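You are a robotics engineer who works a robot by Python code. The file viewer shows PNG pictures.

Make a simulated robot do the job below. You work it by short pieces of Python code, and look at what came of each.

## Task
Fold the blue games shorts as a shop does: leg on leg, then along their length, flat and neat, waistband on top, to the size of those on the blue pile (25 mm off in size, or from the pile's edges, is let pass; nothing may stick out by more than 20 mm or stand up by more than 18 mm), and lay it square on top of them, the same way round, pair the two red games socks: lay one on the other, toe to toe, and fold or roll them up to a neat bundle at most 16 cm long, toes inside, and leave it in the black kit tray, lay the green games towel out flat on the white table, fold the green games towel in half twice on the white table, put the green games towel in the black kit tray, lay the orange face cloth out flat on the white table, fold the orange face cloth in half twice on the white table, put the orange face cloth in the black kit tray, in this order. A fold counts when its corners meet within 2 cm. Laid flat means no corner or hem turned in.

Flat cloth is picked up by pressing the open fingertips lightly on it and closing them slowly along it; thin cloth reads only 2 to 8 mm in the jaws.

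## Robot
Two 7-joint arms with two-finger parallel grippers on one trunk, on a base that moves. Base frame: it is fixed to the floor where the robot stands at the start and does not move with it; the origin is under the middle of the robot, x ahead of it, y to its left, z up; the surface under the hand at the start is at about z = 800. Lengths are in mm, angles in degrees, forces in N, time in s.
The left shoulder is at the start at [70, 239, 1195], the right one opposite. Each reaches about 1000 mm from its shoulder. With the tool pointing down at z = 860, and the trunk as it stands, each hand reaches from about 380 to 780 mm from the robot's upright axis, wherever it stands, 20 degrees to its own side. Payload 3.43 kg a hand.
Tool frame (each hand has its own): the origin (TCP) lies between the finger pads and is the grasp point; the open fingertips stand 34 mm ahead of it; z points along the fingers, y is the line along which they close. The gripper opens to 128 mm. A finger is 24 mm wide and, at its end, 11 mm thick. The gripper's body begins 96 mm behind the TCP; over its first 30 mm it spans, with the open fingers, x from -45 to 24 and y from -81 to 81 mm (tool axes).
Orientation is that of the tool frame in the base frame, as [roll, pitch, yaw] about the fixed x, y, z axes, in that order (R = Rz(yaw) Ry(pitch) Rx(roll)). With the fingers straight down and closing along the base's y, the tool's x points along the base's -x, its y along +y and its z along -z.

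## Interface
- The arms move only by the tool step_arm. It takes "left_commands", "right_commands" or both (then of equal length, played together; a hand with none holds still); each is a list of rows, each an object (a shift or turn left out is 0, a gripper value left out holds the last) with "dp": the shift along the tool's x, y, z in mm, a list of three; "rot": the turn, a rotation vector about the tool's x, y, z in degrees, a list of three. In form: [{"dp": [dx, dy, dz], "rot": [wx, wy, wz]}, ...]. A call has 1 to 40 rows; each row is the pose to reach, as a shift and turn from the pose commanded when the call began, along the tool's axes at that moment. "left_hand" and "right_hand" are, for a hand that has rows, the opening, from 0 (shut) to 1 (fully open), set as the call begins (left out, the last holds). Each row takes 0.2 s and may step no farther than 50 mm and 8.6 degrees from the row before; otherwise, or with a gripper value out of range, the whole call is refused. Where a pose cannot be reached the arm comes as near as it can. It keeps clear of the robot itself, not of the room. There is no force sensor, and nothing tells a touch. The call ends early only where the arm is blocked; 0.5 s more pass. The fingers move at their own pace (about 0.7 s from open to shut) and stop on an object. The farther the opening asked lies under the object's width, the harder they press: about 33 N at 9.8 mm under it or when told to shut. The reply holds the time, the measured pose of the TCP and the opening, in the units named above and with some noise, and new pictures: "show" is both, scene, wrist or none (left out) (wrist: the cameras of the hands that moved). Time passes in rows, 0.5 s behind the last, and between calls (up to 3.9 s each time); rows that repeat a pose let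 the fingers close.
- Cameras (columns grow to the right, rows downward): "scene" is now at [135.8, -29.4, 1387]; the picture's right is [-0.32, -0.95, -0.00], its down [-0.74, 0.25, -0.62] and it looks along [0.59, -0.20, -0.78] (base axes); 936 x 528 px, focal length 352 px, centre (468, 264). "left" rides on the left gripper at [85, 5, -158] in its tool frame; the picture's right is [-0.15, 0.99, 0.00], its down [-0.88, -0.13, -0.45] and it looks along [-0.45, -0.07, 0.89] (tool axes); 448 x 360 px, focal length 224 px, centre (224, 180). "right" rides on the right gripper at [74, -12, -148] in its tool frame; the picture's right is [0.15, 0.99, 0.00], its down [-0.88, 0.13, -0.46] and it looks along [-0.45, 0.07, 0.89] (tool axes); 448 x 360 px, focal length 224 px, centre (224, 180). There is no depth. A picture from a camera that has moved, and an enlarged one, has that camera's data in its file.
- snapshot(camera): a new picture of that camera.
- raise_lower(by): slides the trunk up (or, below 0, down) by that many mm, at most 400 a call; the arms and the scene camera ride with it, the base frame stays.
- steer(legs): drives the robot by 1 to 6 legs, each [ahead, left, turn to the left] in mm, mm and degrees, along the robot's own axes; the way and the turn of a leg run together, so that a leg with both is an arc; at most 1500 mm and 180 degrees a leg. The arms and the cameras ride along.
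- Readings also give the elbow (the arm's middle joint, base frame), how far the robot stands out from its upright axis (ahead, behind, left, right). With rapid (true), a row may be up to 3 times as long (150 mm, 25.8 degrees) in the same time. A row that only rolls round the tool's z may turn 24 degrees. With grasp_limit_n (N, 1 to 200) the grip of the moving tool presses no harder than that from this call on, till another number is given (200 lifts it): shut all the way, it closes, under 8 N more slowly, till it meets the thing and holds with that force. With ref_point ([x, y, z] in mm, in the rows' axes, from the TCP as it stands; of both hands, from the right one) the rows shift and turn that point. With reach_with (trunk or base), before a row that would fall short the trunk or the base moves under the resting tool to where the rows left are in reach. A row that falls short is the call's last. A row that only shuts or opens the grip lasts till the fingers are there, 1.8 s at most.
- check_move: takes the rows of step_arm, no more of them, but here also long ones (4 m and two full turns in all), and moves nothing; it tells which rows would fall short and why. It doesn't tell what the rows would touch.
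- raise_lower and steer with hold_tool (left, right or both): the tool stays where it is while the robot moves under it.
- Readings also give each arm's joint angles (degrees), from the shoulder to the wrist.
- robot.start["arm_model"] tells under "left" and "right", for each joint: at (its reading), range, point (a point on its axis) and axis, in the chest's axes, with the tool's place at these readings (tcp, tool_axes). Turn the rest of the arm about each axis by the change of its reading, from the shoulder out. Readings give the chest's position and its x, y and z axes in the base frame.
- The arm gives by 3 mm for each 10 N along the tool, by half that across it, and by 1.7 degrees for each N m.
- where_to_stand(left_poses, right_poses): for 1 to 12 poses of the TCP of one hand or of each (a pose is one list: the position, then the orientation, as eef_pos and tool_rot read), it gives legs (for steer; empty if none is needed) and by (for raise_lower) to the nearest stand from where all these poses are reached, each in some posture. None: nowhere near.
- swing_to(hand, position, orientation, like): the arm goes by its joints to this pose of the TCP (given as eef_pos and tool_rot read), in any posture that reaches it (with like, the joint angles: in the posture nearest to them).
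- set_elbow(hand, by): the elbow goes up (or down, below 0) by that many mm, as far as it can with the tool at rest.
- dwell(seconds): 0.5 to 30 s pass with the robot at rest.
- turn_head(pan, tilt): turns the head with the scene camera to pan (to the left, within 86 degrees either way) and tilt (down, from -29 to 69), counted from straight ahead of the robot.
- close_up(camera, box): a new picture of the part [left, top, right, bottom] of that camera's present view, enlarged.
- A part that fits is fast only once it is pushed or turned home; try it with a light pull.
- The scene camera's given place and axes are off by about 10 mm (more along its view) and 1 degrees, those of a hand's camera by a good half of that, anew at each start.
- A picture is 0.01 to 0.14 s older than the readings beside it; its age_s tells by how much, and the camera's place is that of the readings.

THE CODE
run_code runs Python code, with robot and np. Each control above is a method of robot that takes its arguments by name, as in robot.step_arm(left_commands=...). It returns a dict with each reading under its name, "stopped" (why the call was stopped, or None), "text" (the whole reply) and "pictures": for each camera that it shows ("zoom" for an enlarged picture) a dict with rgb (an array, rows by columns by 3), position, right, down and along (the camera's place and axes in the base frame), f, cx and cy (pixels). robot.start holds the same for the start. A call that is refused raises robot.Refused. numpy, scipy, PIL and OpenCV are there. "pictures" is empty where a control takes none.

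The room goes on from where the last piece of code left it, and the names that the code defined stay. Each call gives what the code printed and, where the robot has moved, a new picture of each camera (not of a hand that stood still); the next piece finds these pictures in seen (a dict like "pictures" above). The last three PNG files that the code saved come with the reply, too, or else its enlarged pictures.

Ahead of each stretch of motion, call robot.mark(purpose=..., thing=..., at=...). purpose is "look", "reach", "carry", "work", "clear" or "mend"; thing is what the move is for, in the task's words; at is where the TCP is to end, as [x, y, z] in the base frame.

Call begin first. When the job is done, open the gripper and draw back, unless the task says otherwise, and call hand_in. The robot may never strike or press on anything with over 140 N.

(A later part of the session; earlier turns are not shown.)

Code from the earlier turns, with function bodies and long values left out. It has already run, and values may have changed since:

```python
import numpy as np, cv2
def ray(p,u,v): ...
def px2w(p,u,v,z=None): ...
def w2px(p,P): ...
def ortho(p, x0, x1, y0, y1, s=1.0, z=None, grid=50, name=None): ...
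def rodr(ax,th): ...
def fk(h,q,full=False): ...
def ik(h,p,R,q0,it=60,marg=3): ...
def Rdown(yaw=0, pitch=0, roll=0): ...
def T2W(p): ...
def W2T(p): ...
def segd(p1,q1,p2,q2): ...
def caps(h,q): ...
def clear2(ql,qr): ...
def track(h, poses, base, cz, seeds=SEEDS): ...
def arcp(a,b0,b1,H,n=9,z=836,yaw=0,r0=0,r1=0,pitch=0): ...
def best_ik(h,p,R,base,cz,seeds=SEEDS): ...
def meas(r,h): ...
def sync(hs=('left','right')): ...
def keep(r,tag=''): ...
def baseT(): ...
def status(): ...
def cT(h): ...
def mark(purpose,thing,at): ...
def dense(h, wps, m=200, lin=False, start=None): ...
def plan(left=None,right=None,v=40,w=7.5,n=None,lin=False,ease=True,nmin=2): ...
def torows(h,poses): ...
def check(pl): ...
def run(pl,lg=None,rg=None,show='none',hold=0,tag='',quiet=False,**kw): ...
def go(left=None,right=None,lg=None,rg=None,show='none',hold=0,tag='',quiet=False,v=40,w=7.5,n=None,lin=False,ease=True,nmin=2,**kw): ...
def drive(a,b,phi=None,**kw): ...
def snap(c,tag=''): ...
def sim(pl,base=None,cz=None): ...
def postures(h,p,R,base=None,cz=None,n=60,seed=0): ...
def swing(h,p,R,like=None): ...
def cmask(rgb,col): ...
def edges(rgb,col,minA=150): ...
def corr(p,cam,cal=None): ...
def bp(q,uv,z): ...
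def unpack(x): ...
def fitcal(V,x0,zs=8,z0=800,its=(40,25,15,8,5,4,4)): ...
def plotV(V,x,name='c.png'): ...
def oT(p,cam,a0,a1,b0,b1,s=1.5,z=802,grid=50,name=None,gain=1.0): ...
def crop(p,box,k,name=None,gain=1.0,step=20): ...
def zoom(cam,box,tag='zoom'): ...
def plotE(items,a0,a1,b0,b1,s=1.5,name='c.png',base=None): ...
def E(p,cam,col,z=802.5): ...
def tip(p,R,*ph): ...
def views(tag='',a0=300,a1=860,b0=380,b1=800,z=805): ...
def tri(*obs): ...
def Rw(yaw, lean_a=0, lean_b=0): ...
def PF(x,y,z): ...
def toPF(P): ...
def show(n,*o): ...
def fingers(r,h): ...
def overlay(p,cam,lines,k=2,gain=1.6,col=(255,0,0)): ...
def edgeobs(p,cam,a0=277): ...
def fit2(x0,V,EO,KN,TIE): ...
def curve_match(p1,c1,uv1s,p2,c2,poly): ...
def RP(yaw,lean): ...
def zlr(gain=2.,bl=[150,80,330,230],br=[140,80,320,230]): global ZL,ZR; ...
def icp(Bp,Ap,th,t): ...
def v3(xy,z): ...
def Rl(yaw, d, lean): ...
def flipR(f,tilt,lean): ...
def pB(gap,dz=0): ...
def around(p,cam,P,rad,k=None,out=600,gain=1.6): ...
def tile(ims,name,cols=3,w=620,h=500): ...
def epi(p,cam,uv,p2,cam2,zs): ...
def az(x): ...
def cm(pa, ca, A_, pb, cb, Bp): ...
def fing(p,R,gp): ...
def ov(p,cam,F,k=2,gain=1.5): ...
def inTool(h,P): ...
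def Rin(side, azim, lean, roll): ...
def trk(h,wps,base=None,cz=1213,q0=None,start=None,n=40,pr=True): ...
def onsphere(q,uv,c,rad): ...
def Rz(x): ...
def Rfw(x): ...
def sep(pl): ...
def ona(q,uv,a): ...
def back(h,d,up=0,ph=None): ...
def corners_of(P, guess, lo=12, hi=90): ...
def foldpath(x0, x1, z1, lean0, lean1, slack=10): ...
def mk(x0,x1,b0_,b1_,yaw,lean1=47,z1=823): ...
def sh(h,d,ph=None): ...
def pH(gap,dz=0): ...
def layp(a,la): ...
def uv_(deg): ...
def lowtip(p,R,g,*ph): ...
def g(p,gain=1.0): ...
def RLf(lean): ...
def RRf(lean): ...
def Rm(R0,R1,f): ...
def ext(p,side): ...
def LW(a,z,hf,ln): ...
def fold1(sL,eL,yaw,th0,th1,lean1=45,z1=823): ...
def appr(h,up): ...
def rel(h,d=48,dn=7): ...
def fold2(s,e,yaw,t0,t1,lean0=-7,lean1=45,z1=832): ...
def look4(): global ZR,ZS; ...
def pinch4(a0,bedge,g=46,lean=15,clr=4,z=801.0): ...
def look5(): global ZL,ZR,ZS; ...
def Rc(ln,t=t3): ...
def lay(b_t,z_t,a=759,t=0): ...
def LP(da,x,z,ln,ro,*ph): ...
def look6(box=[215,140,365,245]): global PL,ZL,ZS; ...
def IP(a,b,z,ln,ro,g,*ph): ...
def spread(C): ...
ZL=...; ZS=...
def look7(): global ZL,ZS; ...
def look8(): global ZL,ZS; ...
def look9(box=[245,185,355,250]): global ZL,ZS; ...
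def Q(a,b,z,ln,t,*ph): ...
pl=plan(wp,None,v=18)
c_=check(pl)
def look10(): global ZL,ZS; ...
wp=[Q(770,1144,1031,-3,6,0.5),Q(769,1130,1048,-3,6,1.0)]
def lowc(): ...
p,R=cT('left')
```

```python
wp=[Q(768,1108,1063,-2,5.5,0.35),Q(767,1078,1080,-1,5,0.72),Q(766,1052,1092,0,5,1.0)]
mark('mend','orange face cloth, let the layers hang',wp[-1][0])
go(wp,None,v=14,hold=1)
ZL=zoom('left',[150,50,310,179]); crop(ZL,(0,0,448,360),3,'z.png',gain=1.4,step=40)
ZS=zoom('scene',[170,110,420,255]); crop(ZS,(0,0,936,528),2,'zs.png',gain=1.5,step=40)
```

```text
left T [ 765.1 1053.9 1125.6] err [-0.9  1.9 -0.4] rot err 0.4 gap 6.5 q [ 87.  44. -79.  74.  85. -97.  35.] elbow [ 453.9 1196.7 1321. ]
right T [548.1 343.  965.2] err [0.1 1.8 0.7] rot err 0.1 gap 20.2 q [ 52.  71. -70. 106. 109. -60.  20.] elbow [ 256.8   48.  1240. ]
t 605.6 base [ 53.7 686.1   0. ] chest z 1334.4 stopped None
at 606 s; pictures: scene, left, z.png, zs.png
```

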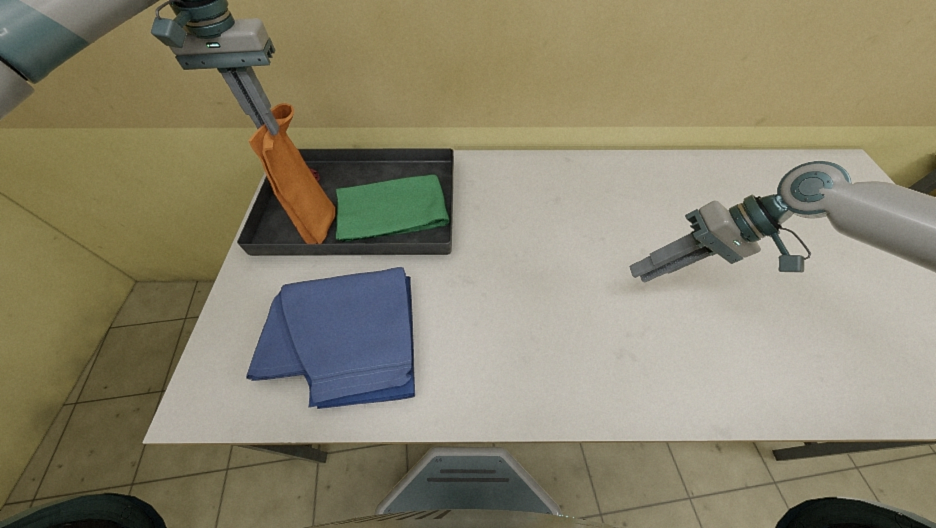

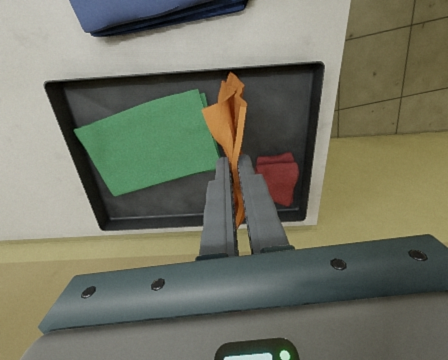

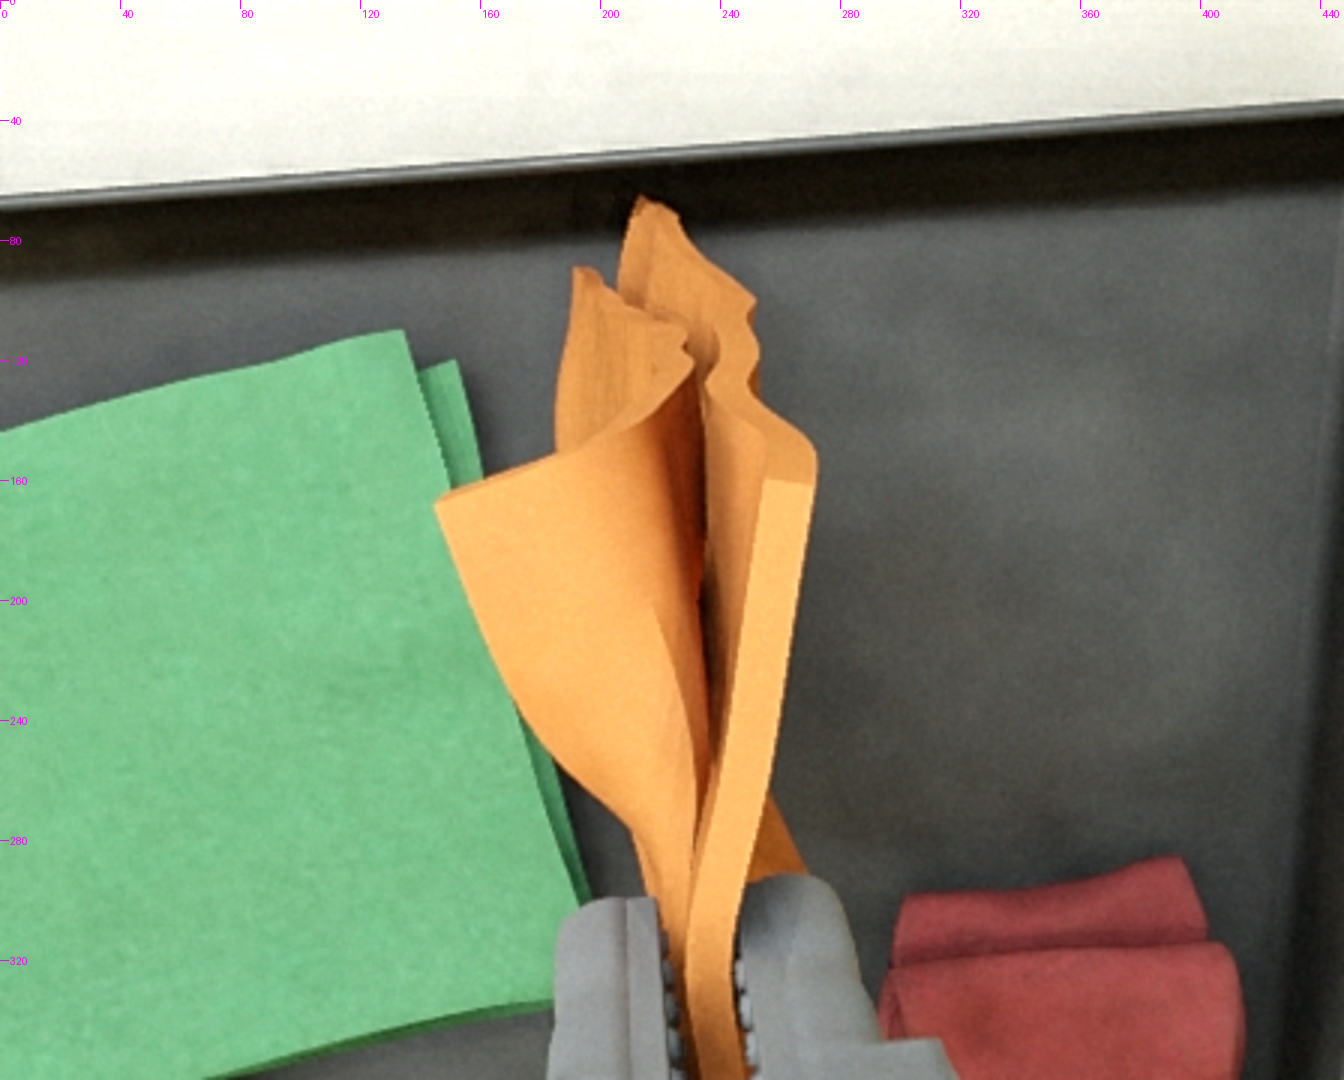

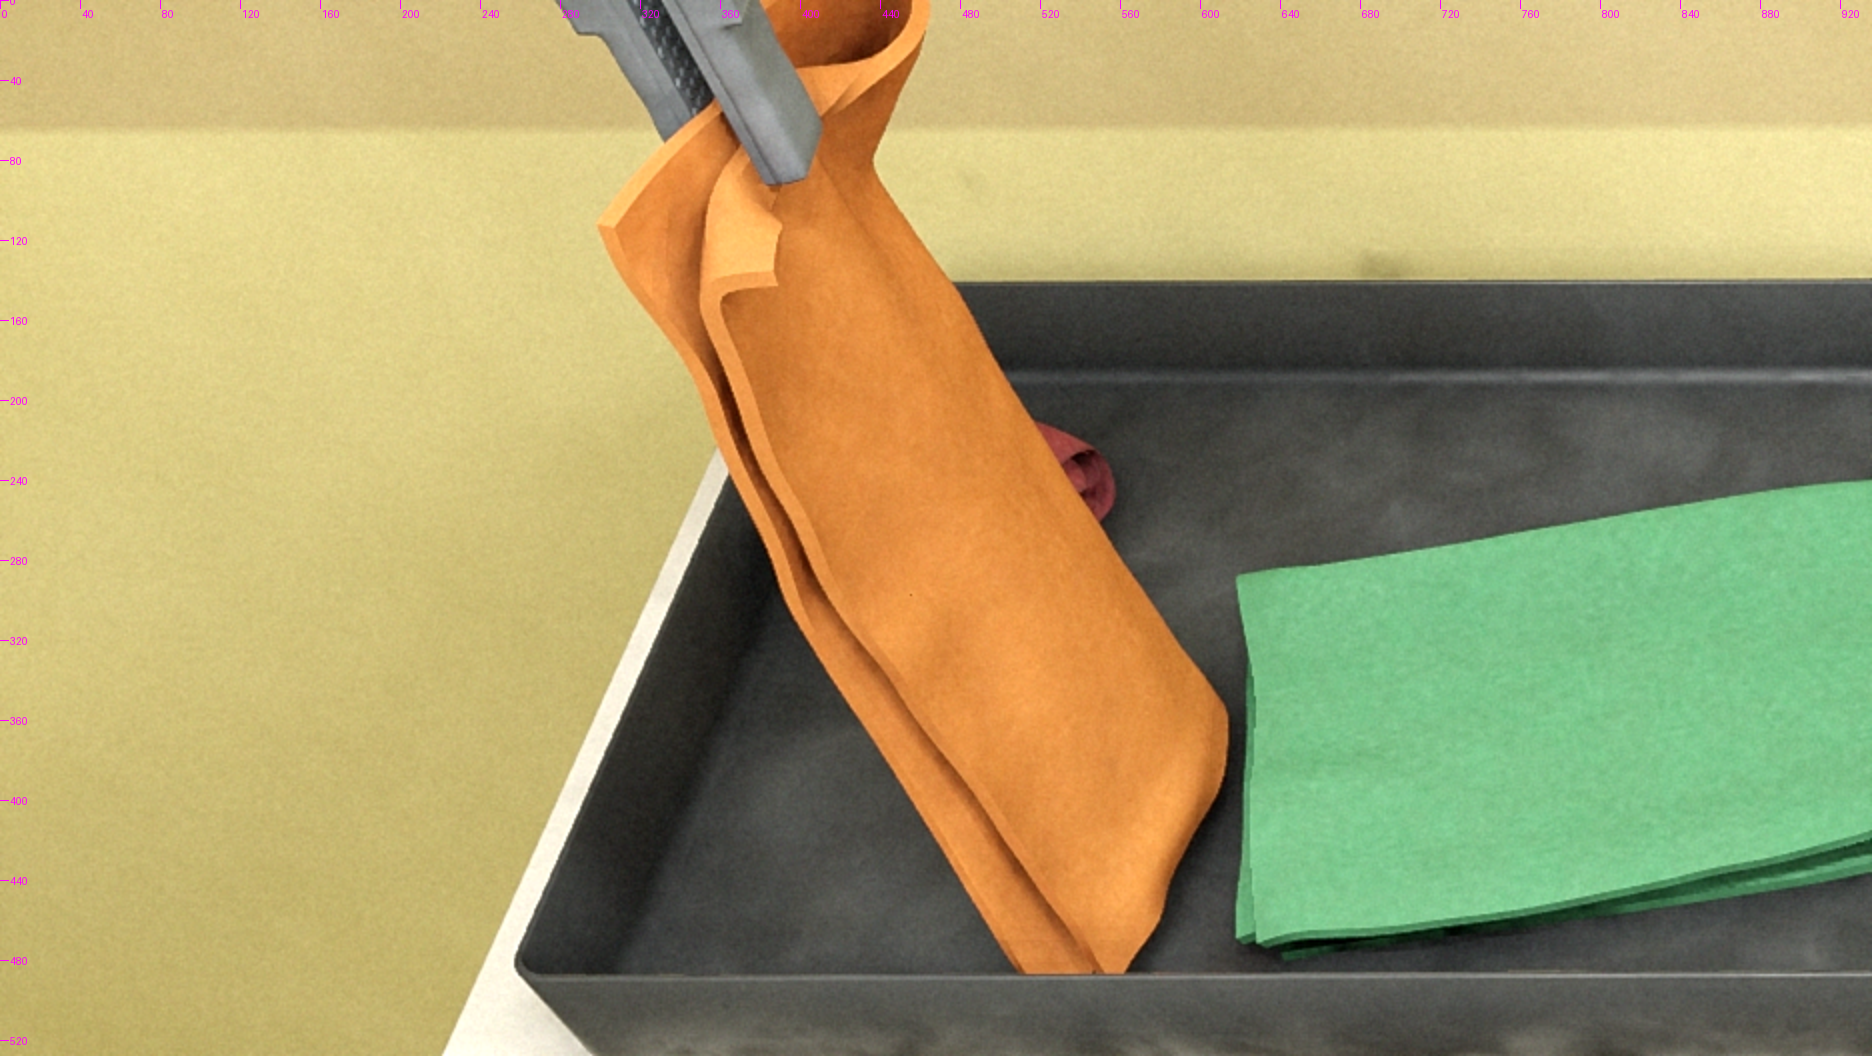

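```python
qL=corr(ZL,'left'); qS=corr(ZS,'scene'); print(qL['position'])
for z in(808,815,822): print(z,'L1',bp(qL,(214,66),z).round(1),'L2',bp(qL,(192,89),z).round(1))
print('L2/L3 hem'); cm(ZS,'scene',[(356,150),(385,235),(420,310),(470,372),(520,440),(548,480)],ZL,'left',[(192,89),(198,93),(203,99),(214,104),(226,108),(229,114)])
print('L1/L4 hem'); cm(ZS,'scene',[(350,185),(398,300),(440,375),(480,435),(512,483)],ZL,'left',[(214,66),(225,72),(231,82),(240,91),(251,100),(249,108),(252,118)])
print('L2 bottom edge'); cm(ZS,'scene',[(563,484),(580,458),(586,428),(605,395),(613,370)],ZL,'left',[(192,89),(190,105),(186,125),(185,145),(190,170),(200,210)])
for uv in((563,484),(580,458),(586,428),(605,395),(613,370),(610,350)): print(uv,bp(qS,uv,815).round())
print('L4 corner',tri((ZL,'left',(263,160)),(ZS,'scene',(303,113))))
print('L3 corner',tri((ZL,'left',(146,167)),(ZS,'scene',(387,139))))
```

```text
[ 681.7 1049.4 1281. ]
808 L1 [ 692.9 1052.9  808. ] L2 [ 706.4 1036.8  808. ]
815 L1 [ 692.7 1052.8  815. ] L2 [ 706. 1037.  815.]
822 L1 [ 692.5 1052.8  822. ] L2 [ 705.7 1037.2  822. ]
L2/L3 hem
(356, 150) [([694.0, 1041.0, 1103.0], 4.2)]
(385, 235) [([699.0, 1051.0, 1047.0], 0.0)]
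(420, 310) [([704.0, 1058.0, 989.0], 2.2)]
(470, 372) [([710.0, 1058.0, 930.0], 0.3)]
(520, 440) [([714.0, 1055.0, 861.0], 0.0)]
(548, 480) [([718.0, 1055.0, 813.0], 0.0)]
L1/L4 hem
(350, 185) [([703.0, 1060.0, 1075.0], 2.7)]
(398, 300) [([701.0, 1066.0, 999.0], 0.5)]
(440, 375) [([705.0, 1071.0, 934.0], 1.6)]
(480, 435) [([710.0, 1074.0, 872.0], 1.0)]
(512, 483) [([714.0, 1077.0, 815.0], 0.5)]
L2 bottom edge
(563, 484) [([705.0, 1037.0, 826.0], 0.3)]
(580, 458) [([727.0, 1032.0, 825.0], 0.0)]
(586, 428) [([749.0, 1031.0, 830.0], 0.0)]
(605, 395) [([791.0, 1035.0, 812.0], 2.9)]
(613, 370) [([792.0, 1030.0, 832.0], 10.4)]
(563, 484) [ 713. 1043.  815.]
(580, 458) [ 735. 1037.  815.]
(586, 428) [ 761. 1038.  815.]
(605, 395) [ 791. 1032.  815.]
(613, 370) [ 815. 1031.  815.]
(610, 350) [ 834. 1037.  815.]
L4 corner (array([ 708.2, 1061.8, 1114.7]), np.float64(0.2589116030287503))
L3 corner (array([ 710.7, 1030.1, 1098. ]), np.float64(0.011560222122231602))
at 606 s; pictures: none, as the robot has not moved
```

```python
wp=[Q(770,1062,1100,-48,4,1.0)]
pl=plan(wp,None); c_=check(pl)
if 'every row' in c_['text']:
    mark('mend','orange face cloth, let the layers hang',wp[-1][0])
    run(pl,hold=1)
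    PL=snap('left'); crop(PL,(0,0,448,360),3,'z.png',gain=1.4,step=40)
    ZS=zoom('scene',[170,110,420,255]); crop(ZS,(0,0,936,528),2,'zs.png',gain=1.5,step=40)
```

```text
every row is in reach
left T [ 768.  1089.5 1121.8] err [-0.3  2.2 -1. ] rot err 0.2 gap 6.2 q [ 72.  49. -58.  53. 118. -92.   7.] elbow [ 415.5 1228.8 1256. ]
right T [548.1 343.2 965.3] err [0.1 2.  0.8] rot err 0.1 gap 20.2 q [ 52.  71. -70. 106. 109. -60.  20.] elbow [ 256.8   48.  1240. ]
t 610.6 base [ 53.7 686.1   0. ] chest z 1334.4 stopped None
at 611 s; pictures: scene, left, z.png, zs.png
```

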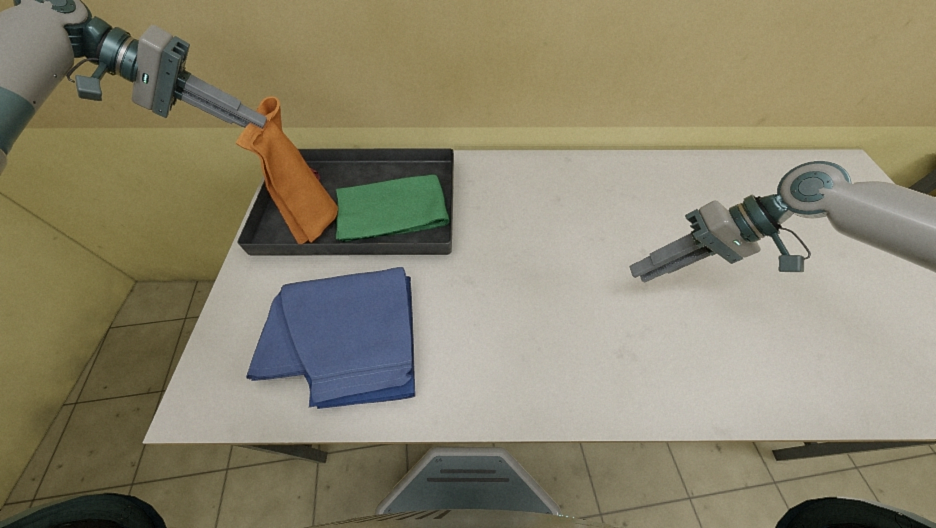

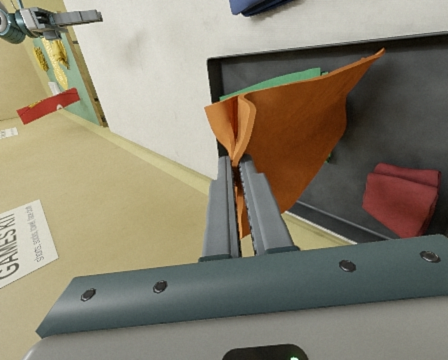

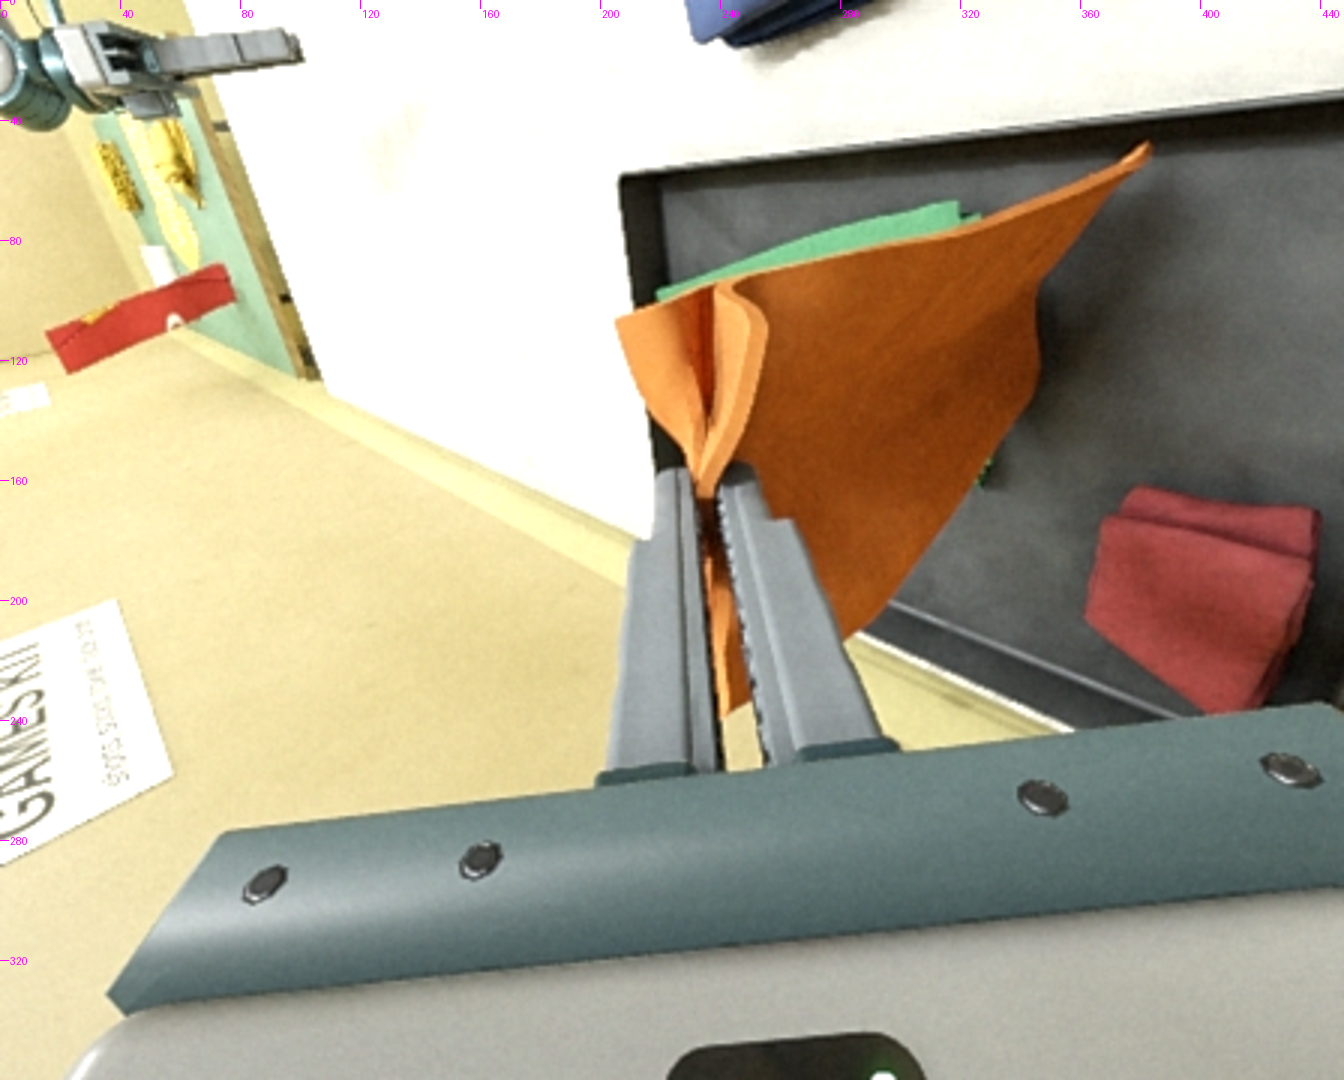

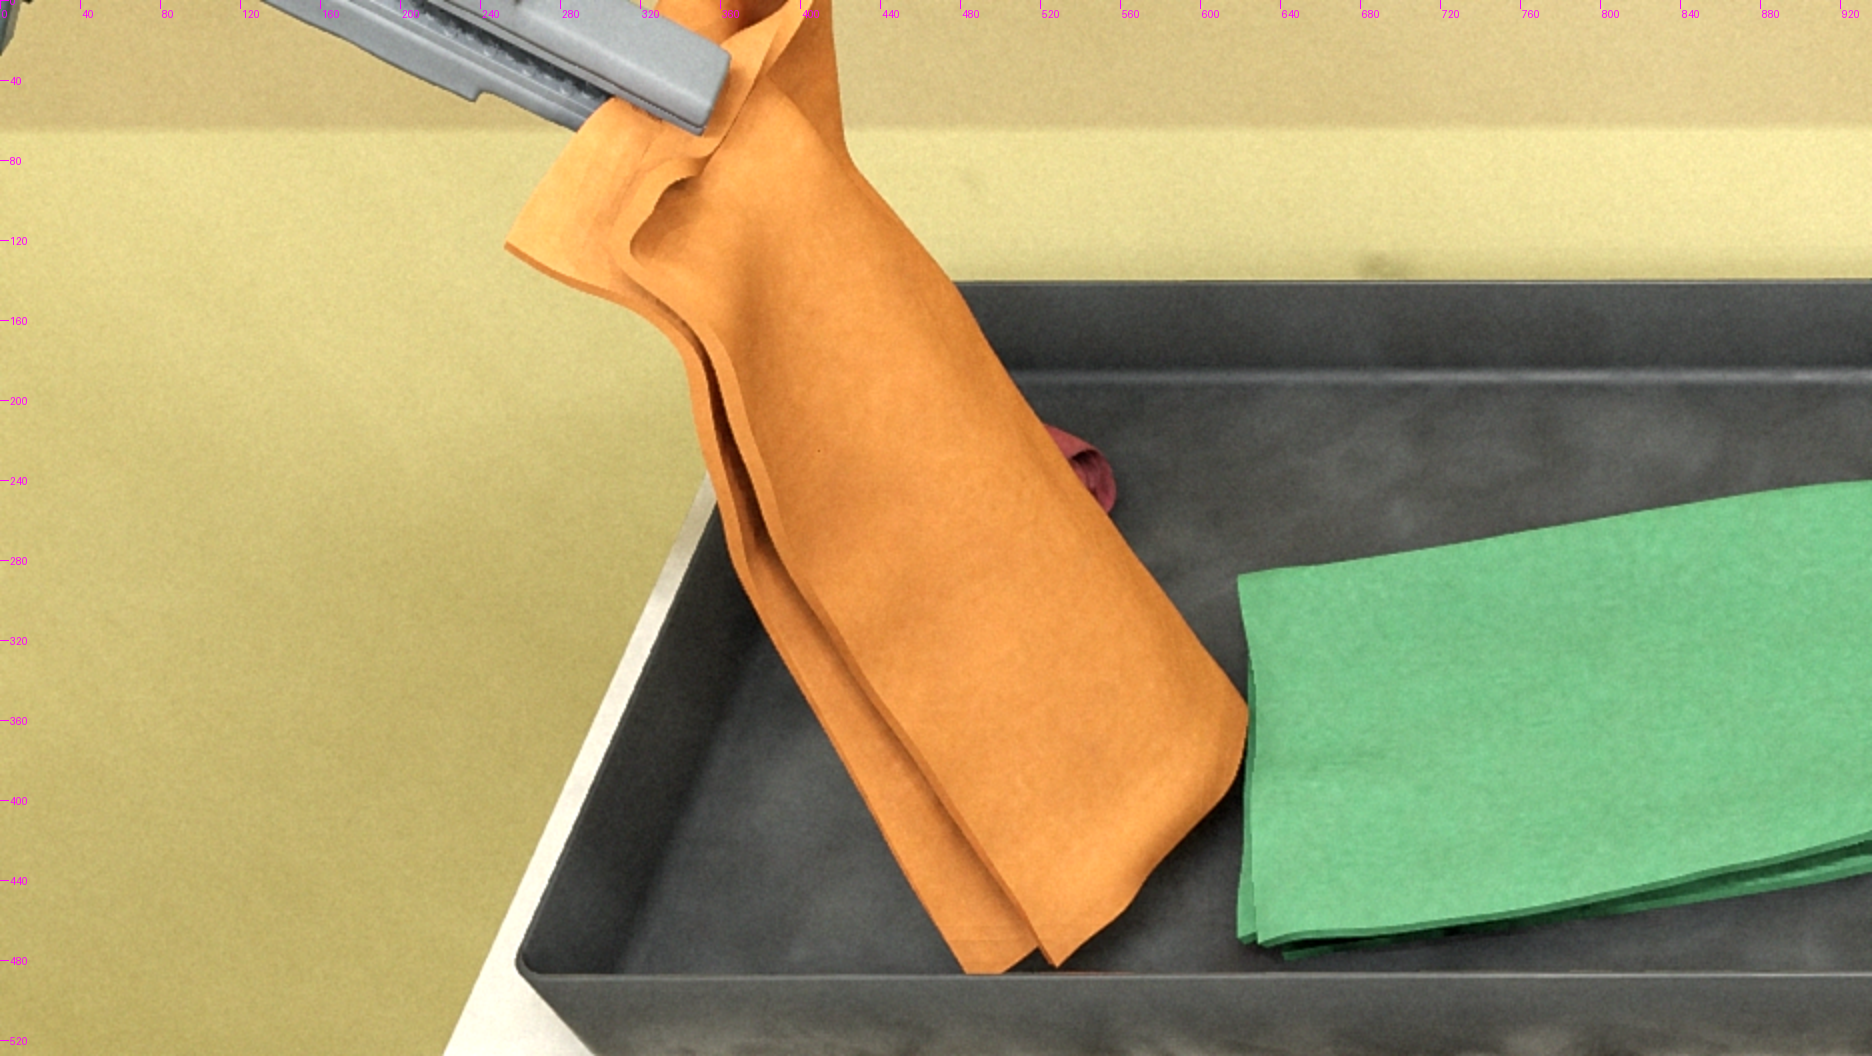

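```python
PR=snap('right'); qR=corr(PR,'right')
uv=w2px(qR,np.array([[700,1060,830.],[840,1040,830],[770,1062,1100]])); print(uv)
u0,v0=uv[0]
ZR=zoom('right',[u0-35,v0-25,u0+45,v0+39]); crop(ZR,(0,0,448,360),3,'z.png',gain=1.5,step=40)
ZL=zoom('left',[320,30,420,110]); crop(ZL,(0,0,448,360),2,'zl.png',gain=1.5,step=40)
ZS=zoom('scene',[280,200,370,251]); crop(ZS,(0,0,936,528),1,'zs.png',gain=1.5,step=40)
```

```text
[[365.8 172.2]
 [345.9 208.4]
 [457.7 239.3]]
at 612 s; pictures: z.png, zl.png, zs.png
```

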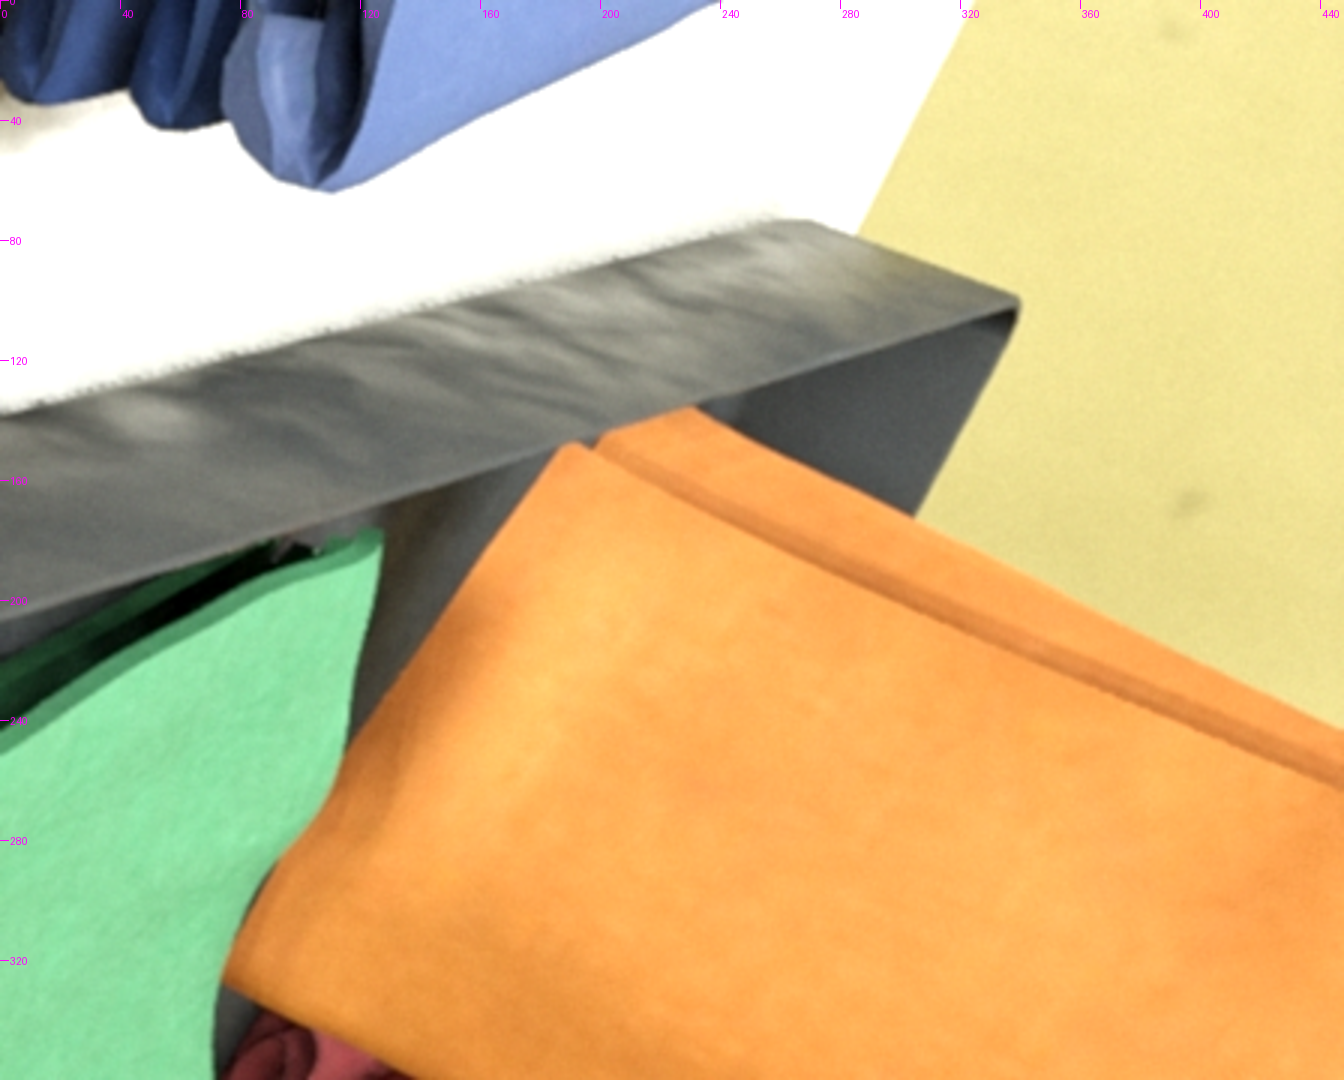

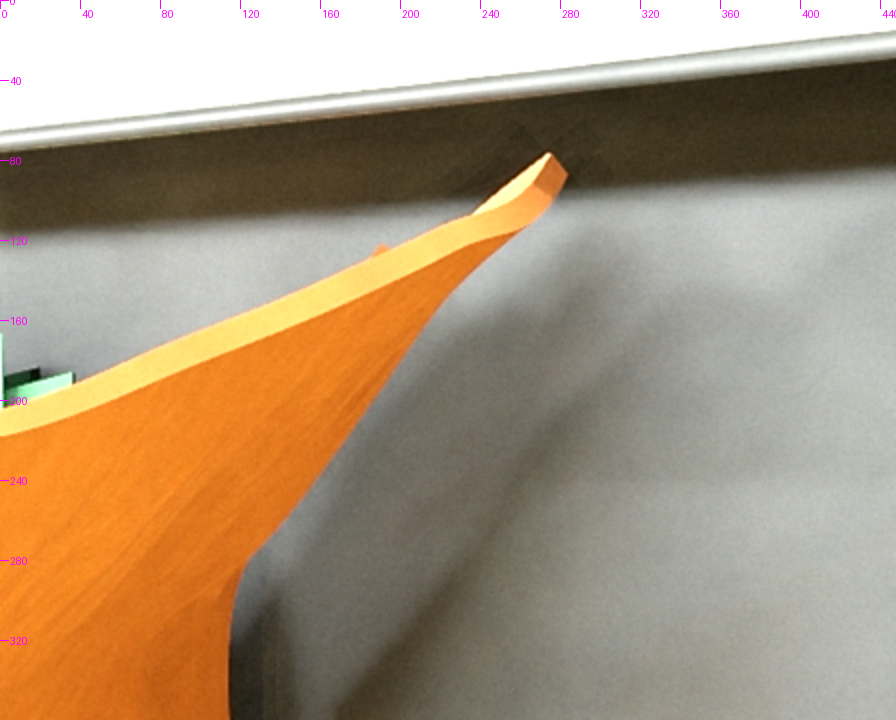

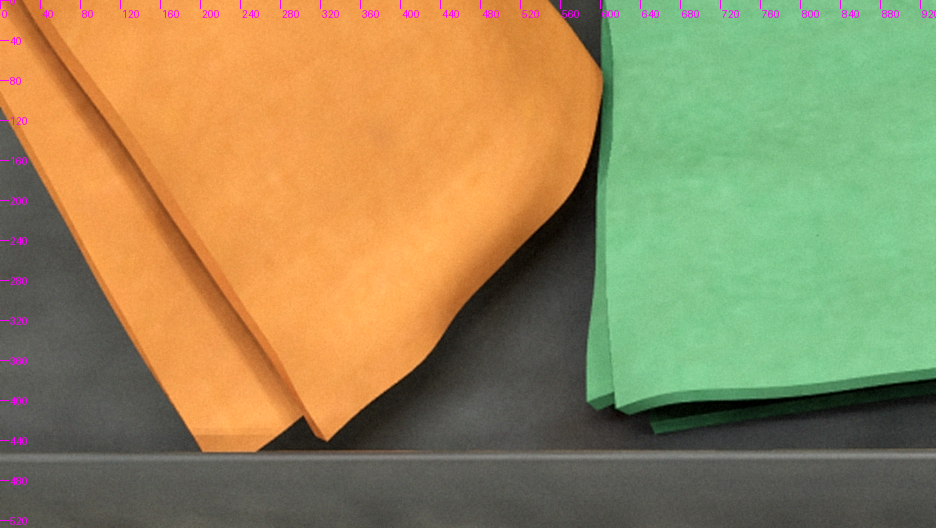

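```python
print('L2',tri((ZS,'scene',(324,439)),(ZL,'left',(190,123)),(ZR,'right',(190,147))))
print('L2',tri((ZS,'scene',(324,439)),(ZL,'left',(190,123))))
print('L1',tri((ZS,'scene',(216,476)),(ZL,'left',(279,82)),(ZR,'right',(213,127))))
print('L1',tri((ZS,'scene',(216,476)),(ZL,'left',(279,82))))
print('tube',tri((ZS,'scene',(602,78)),(ZR,'right',(75,326))))
qL=corr(ZL,'left')
for uv in((279,82),(225,148),(180,205),(125,278),(114,330)): print(uv,bp(qL,uv,828).round(),bp(qL,uv,818).round())
```

```text
L2 (array([ 705. , 1060.6,  826.8]), np.float64(1.09787180126005))
L2 (array([ 704.4, 1060.7,  828.7]), np.float64(0.2088930473522441))
L1 (array([ 695.1, 1083.4,  826.2]), np.float64(0.940730853880861))
L1 (array([ 694.6, 1083.4,  827.7]), np.float64(0.3878724600425153))
tube (array([ 824.3, 1022.7,  822.4]), np.float64(1.6888664855275968))
(279, 82) [ 695. 1083.  828.] [ 695. 1080.  818.]
(225, 148) [ 712. 1072.  828.] [ 713. 1069.  818.]
(180, 205) [ 729. 1062.  828.] [ 730. 1058.  818.]
(125, 278) [ 752. 1048.  828.] [ 754. 1044.  818.]
(114, 330) [ 770. 1047.  828.] [ 773. 1044.  818.]
at 612 s; pictures: none, as the robot has not moved
```

```python
a1=[Q(778,1052,1110,-48,15,0.5),Q(785,1038,1102,-48,25,1.0)]
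a2=[Q(785,1044,1087,-48,24,0.16),Q(783,1066,1077,-48,20,0.34),Q(779,1100,1062,-48,14,0.56),Q(775,1135,1040,-46,9,0.79),Q(771,1166,1008,-38,6,1.0)]
p1=plan(a1,None,v=14)['left']
f=dense('left',a2,start=a1[-1][:2]); n=15; t=np.arange(1,n+1)/n; t=0.4*(t*t*(3-2*t))+0.6*t
P,R=f(t); pl={'left':p1+[p1[-1]]+list(zip(P,R))}
c_=check(pl); print(len(pl['left']))
def look11():
    global ZL,ZS,PL
    PL=snap('left'); crop(PL,(0,0,448,360),3,'z.png',gain=1.4,step=40)
    ZS=zoom('scene',[190,135,400,255]); crop(ZS,(0,0,936,528),2,'zs.png',gain=1.5,step=40)
if 'every row' in c_['text']:
    mark('mend','orange face cloth, lay the lower half again',a2[-1][0])
    run(pl)
    look11()
```

```text
every row is in reach
19
left T [ 768.9 1188.9 1034.2] err [ 0.1  2.1 -0.6] rot err 0.2 gap 6.2 q [ 73.  45. -64.  30. 109. -94. -11.] elbow [ 437.3 1204.5 1254. ]
right T [548.1 343.3 965.3] err [0.  2.1 0.8] rot err 0.1 gap 20.2 q [ 52.  71. -70. 106. 109. -60.  20.] elbow [ 256.8   48.  1240. ]
t 616.6 base [ 53.7 686.1   0. ] chest z 1334.3 stopped None
at 617 s; pictures: scene, left, z.png, zs.png
```

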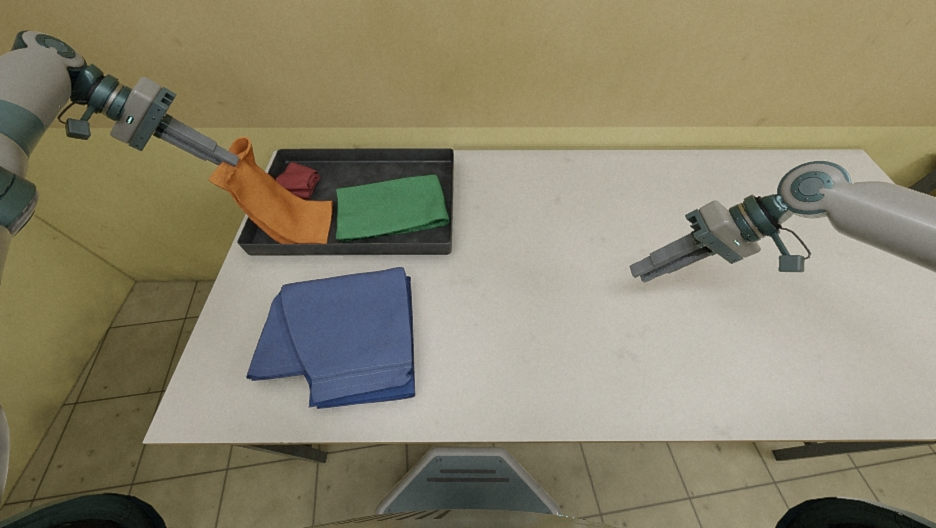

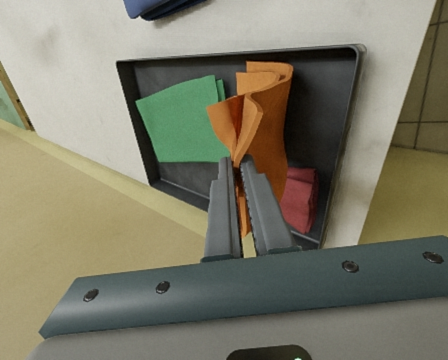

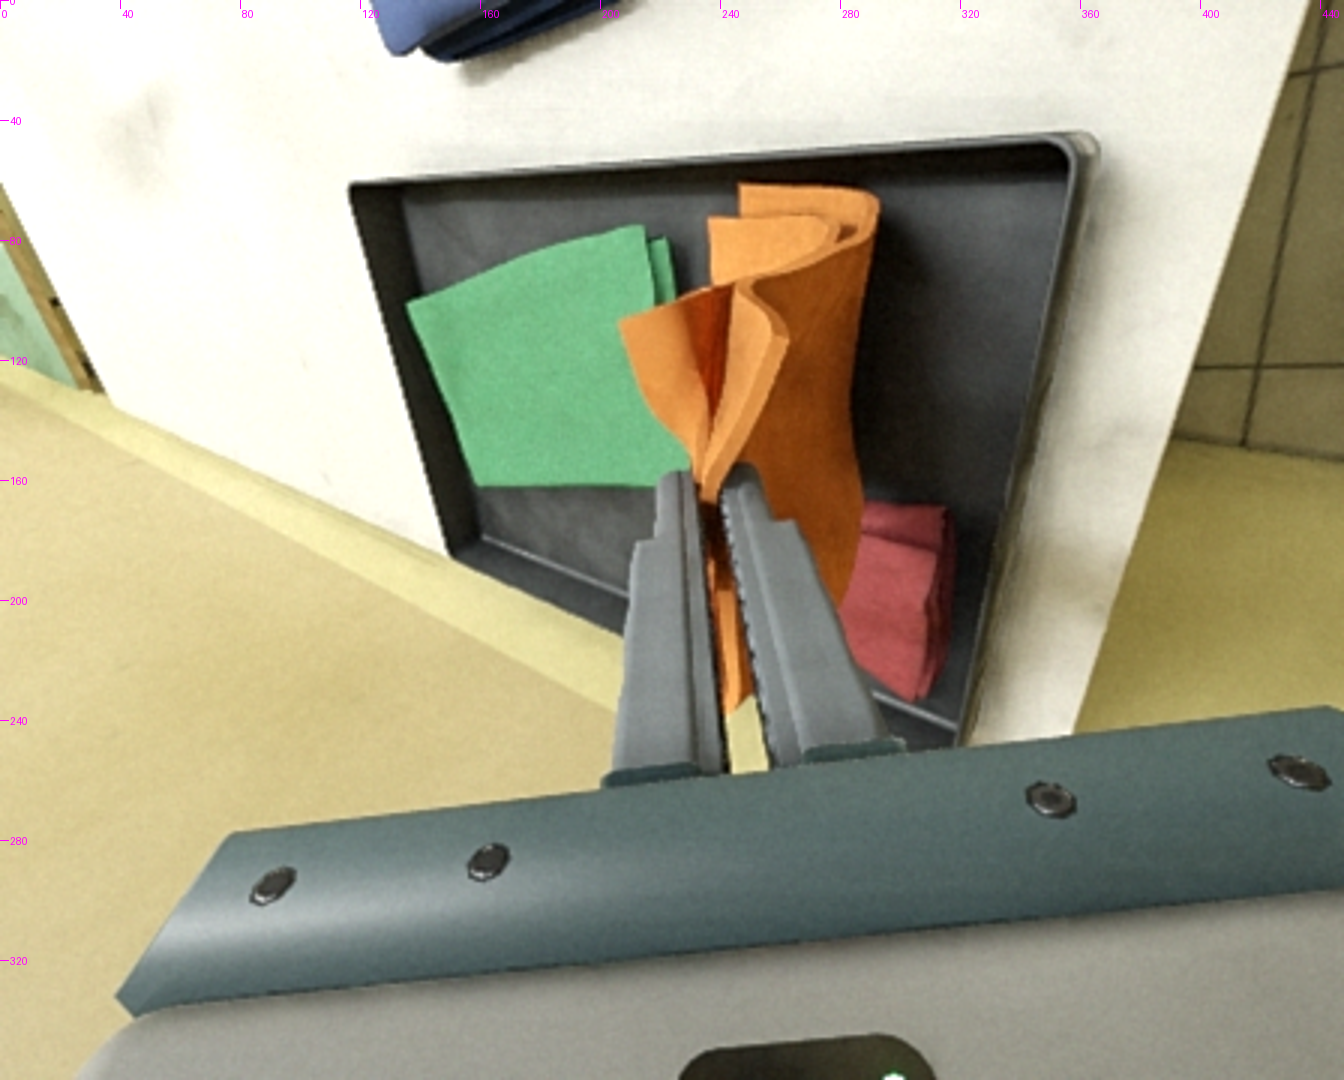

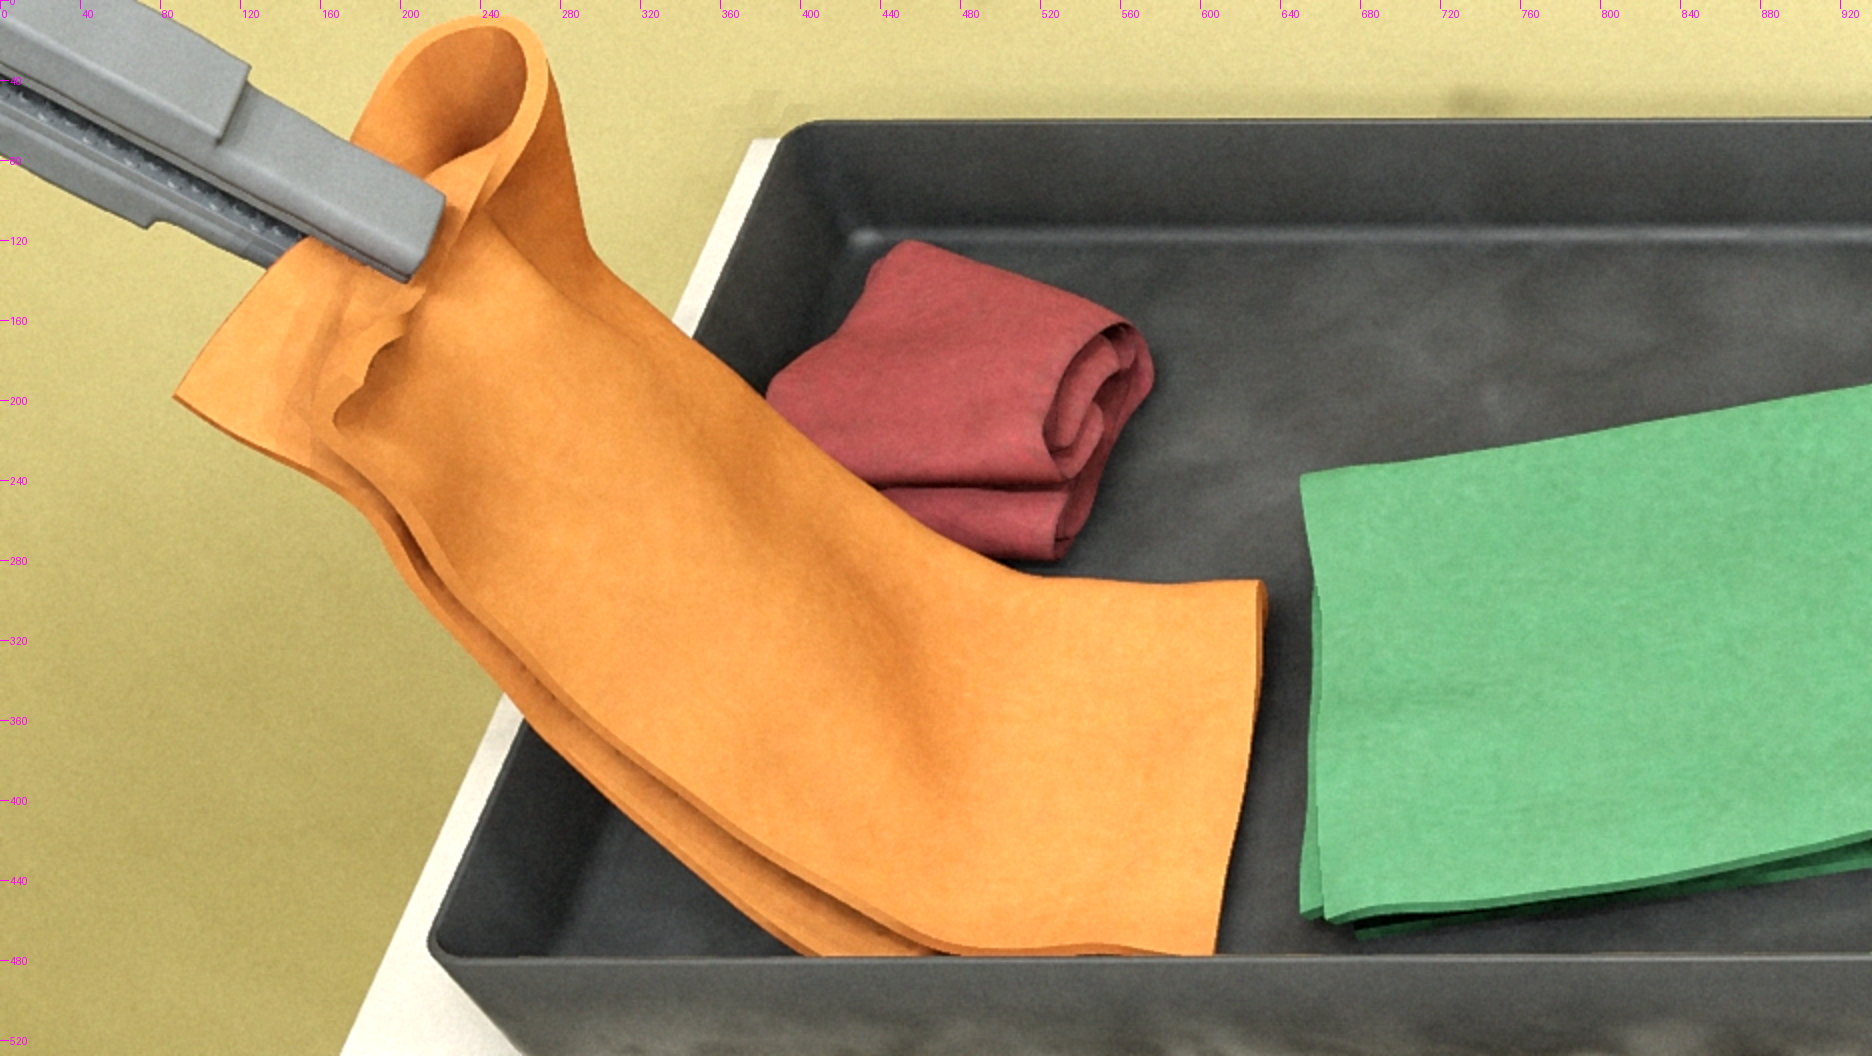

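```python
ZL=zoom('left',[225,45,305,109]); crop(ZL,(0,0,448,360),3,'z.png',gain=1.4,step=40)
qL=corr(PL,'left'); print(qL['position'])
print('L1',bp(qL,(246,61),808.5).round(1),'L2',bp(qL,(236,72),811).round(1))
oT(ZL,'left',680,780,1000,1140,s=7,z=810,grid=10,name='o.png',gain=1.3)
print(bp(corr(ZS,'scene'),(630,292),821).round(), bp(corr(ZS,'scene'),(607,476),811).round())
```

```text
[ 676.4 1273.5 1155.6]
L1 [ 696.5 1052.5  808.5] L2 [ 712.4 1033.8  811. ]
[ 845. 1044.  821.] [ 715. 1032.  811.]
at 617 s; pictures: z.png, o.png
```

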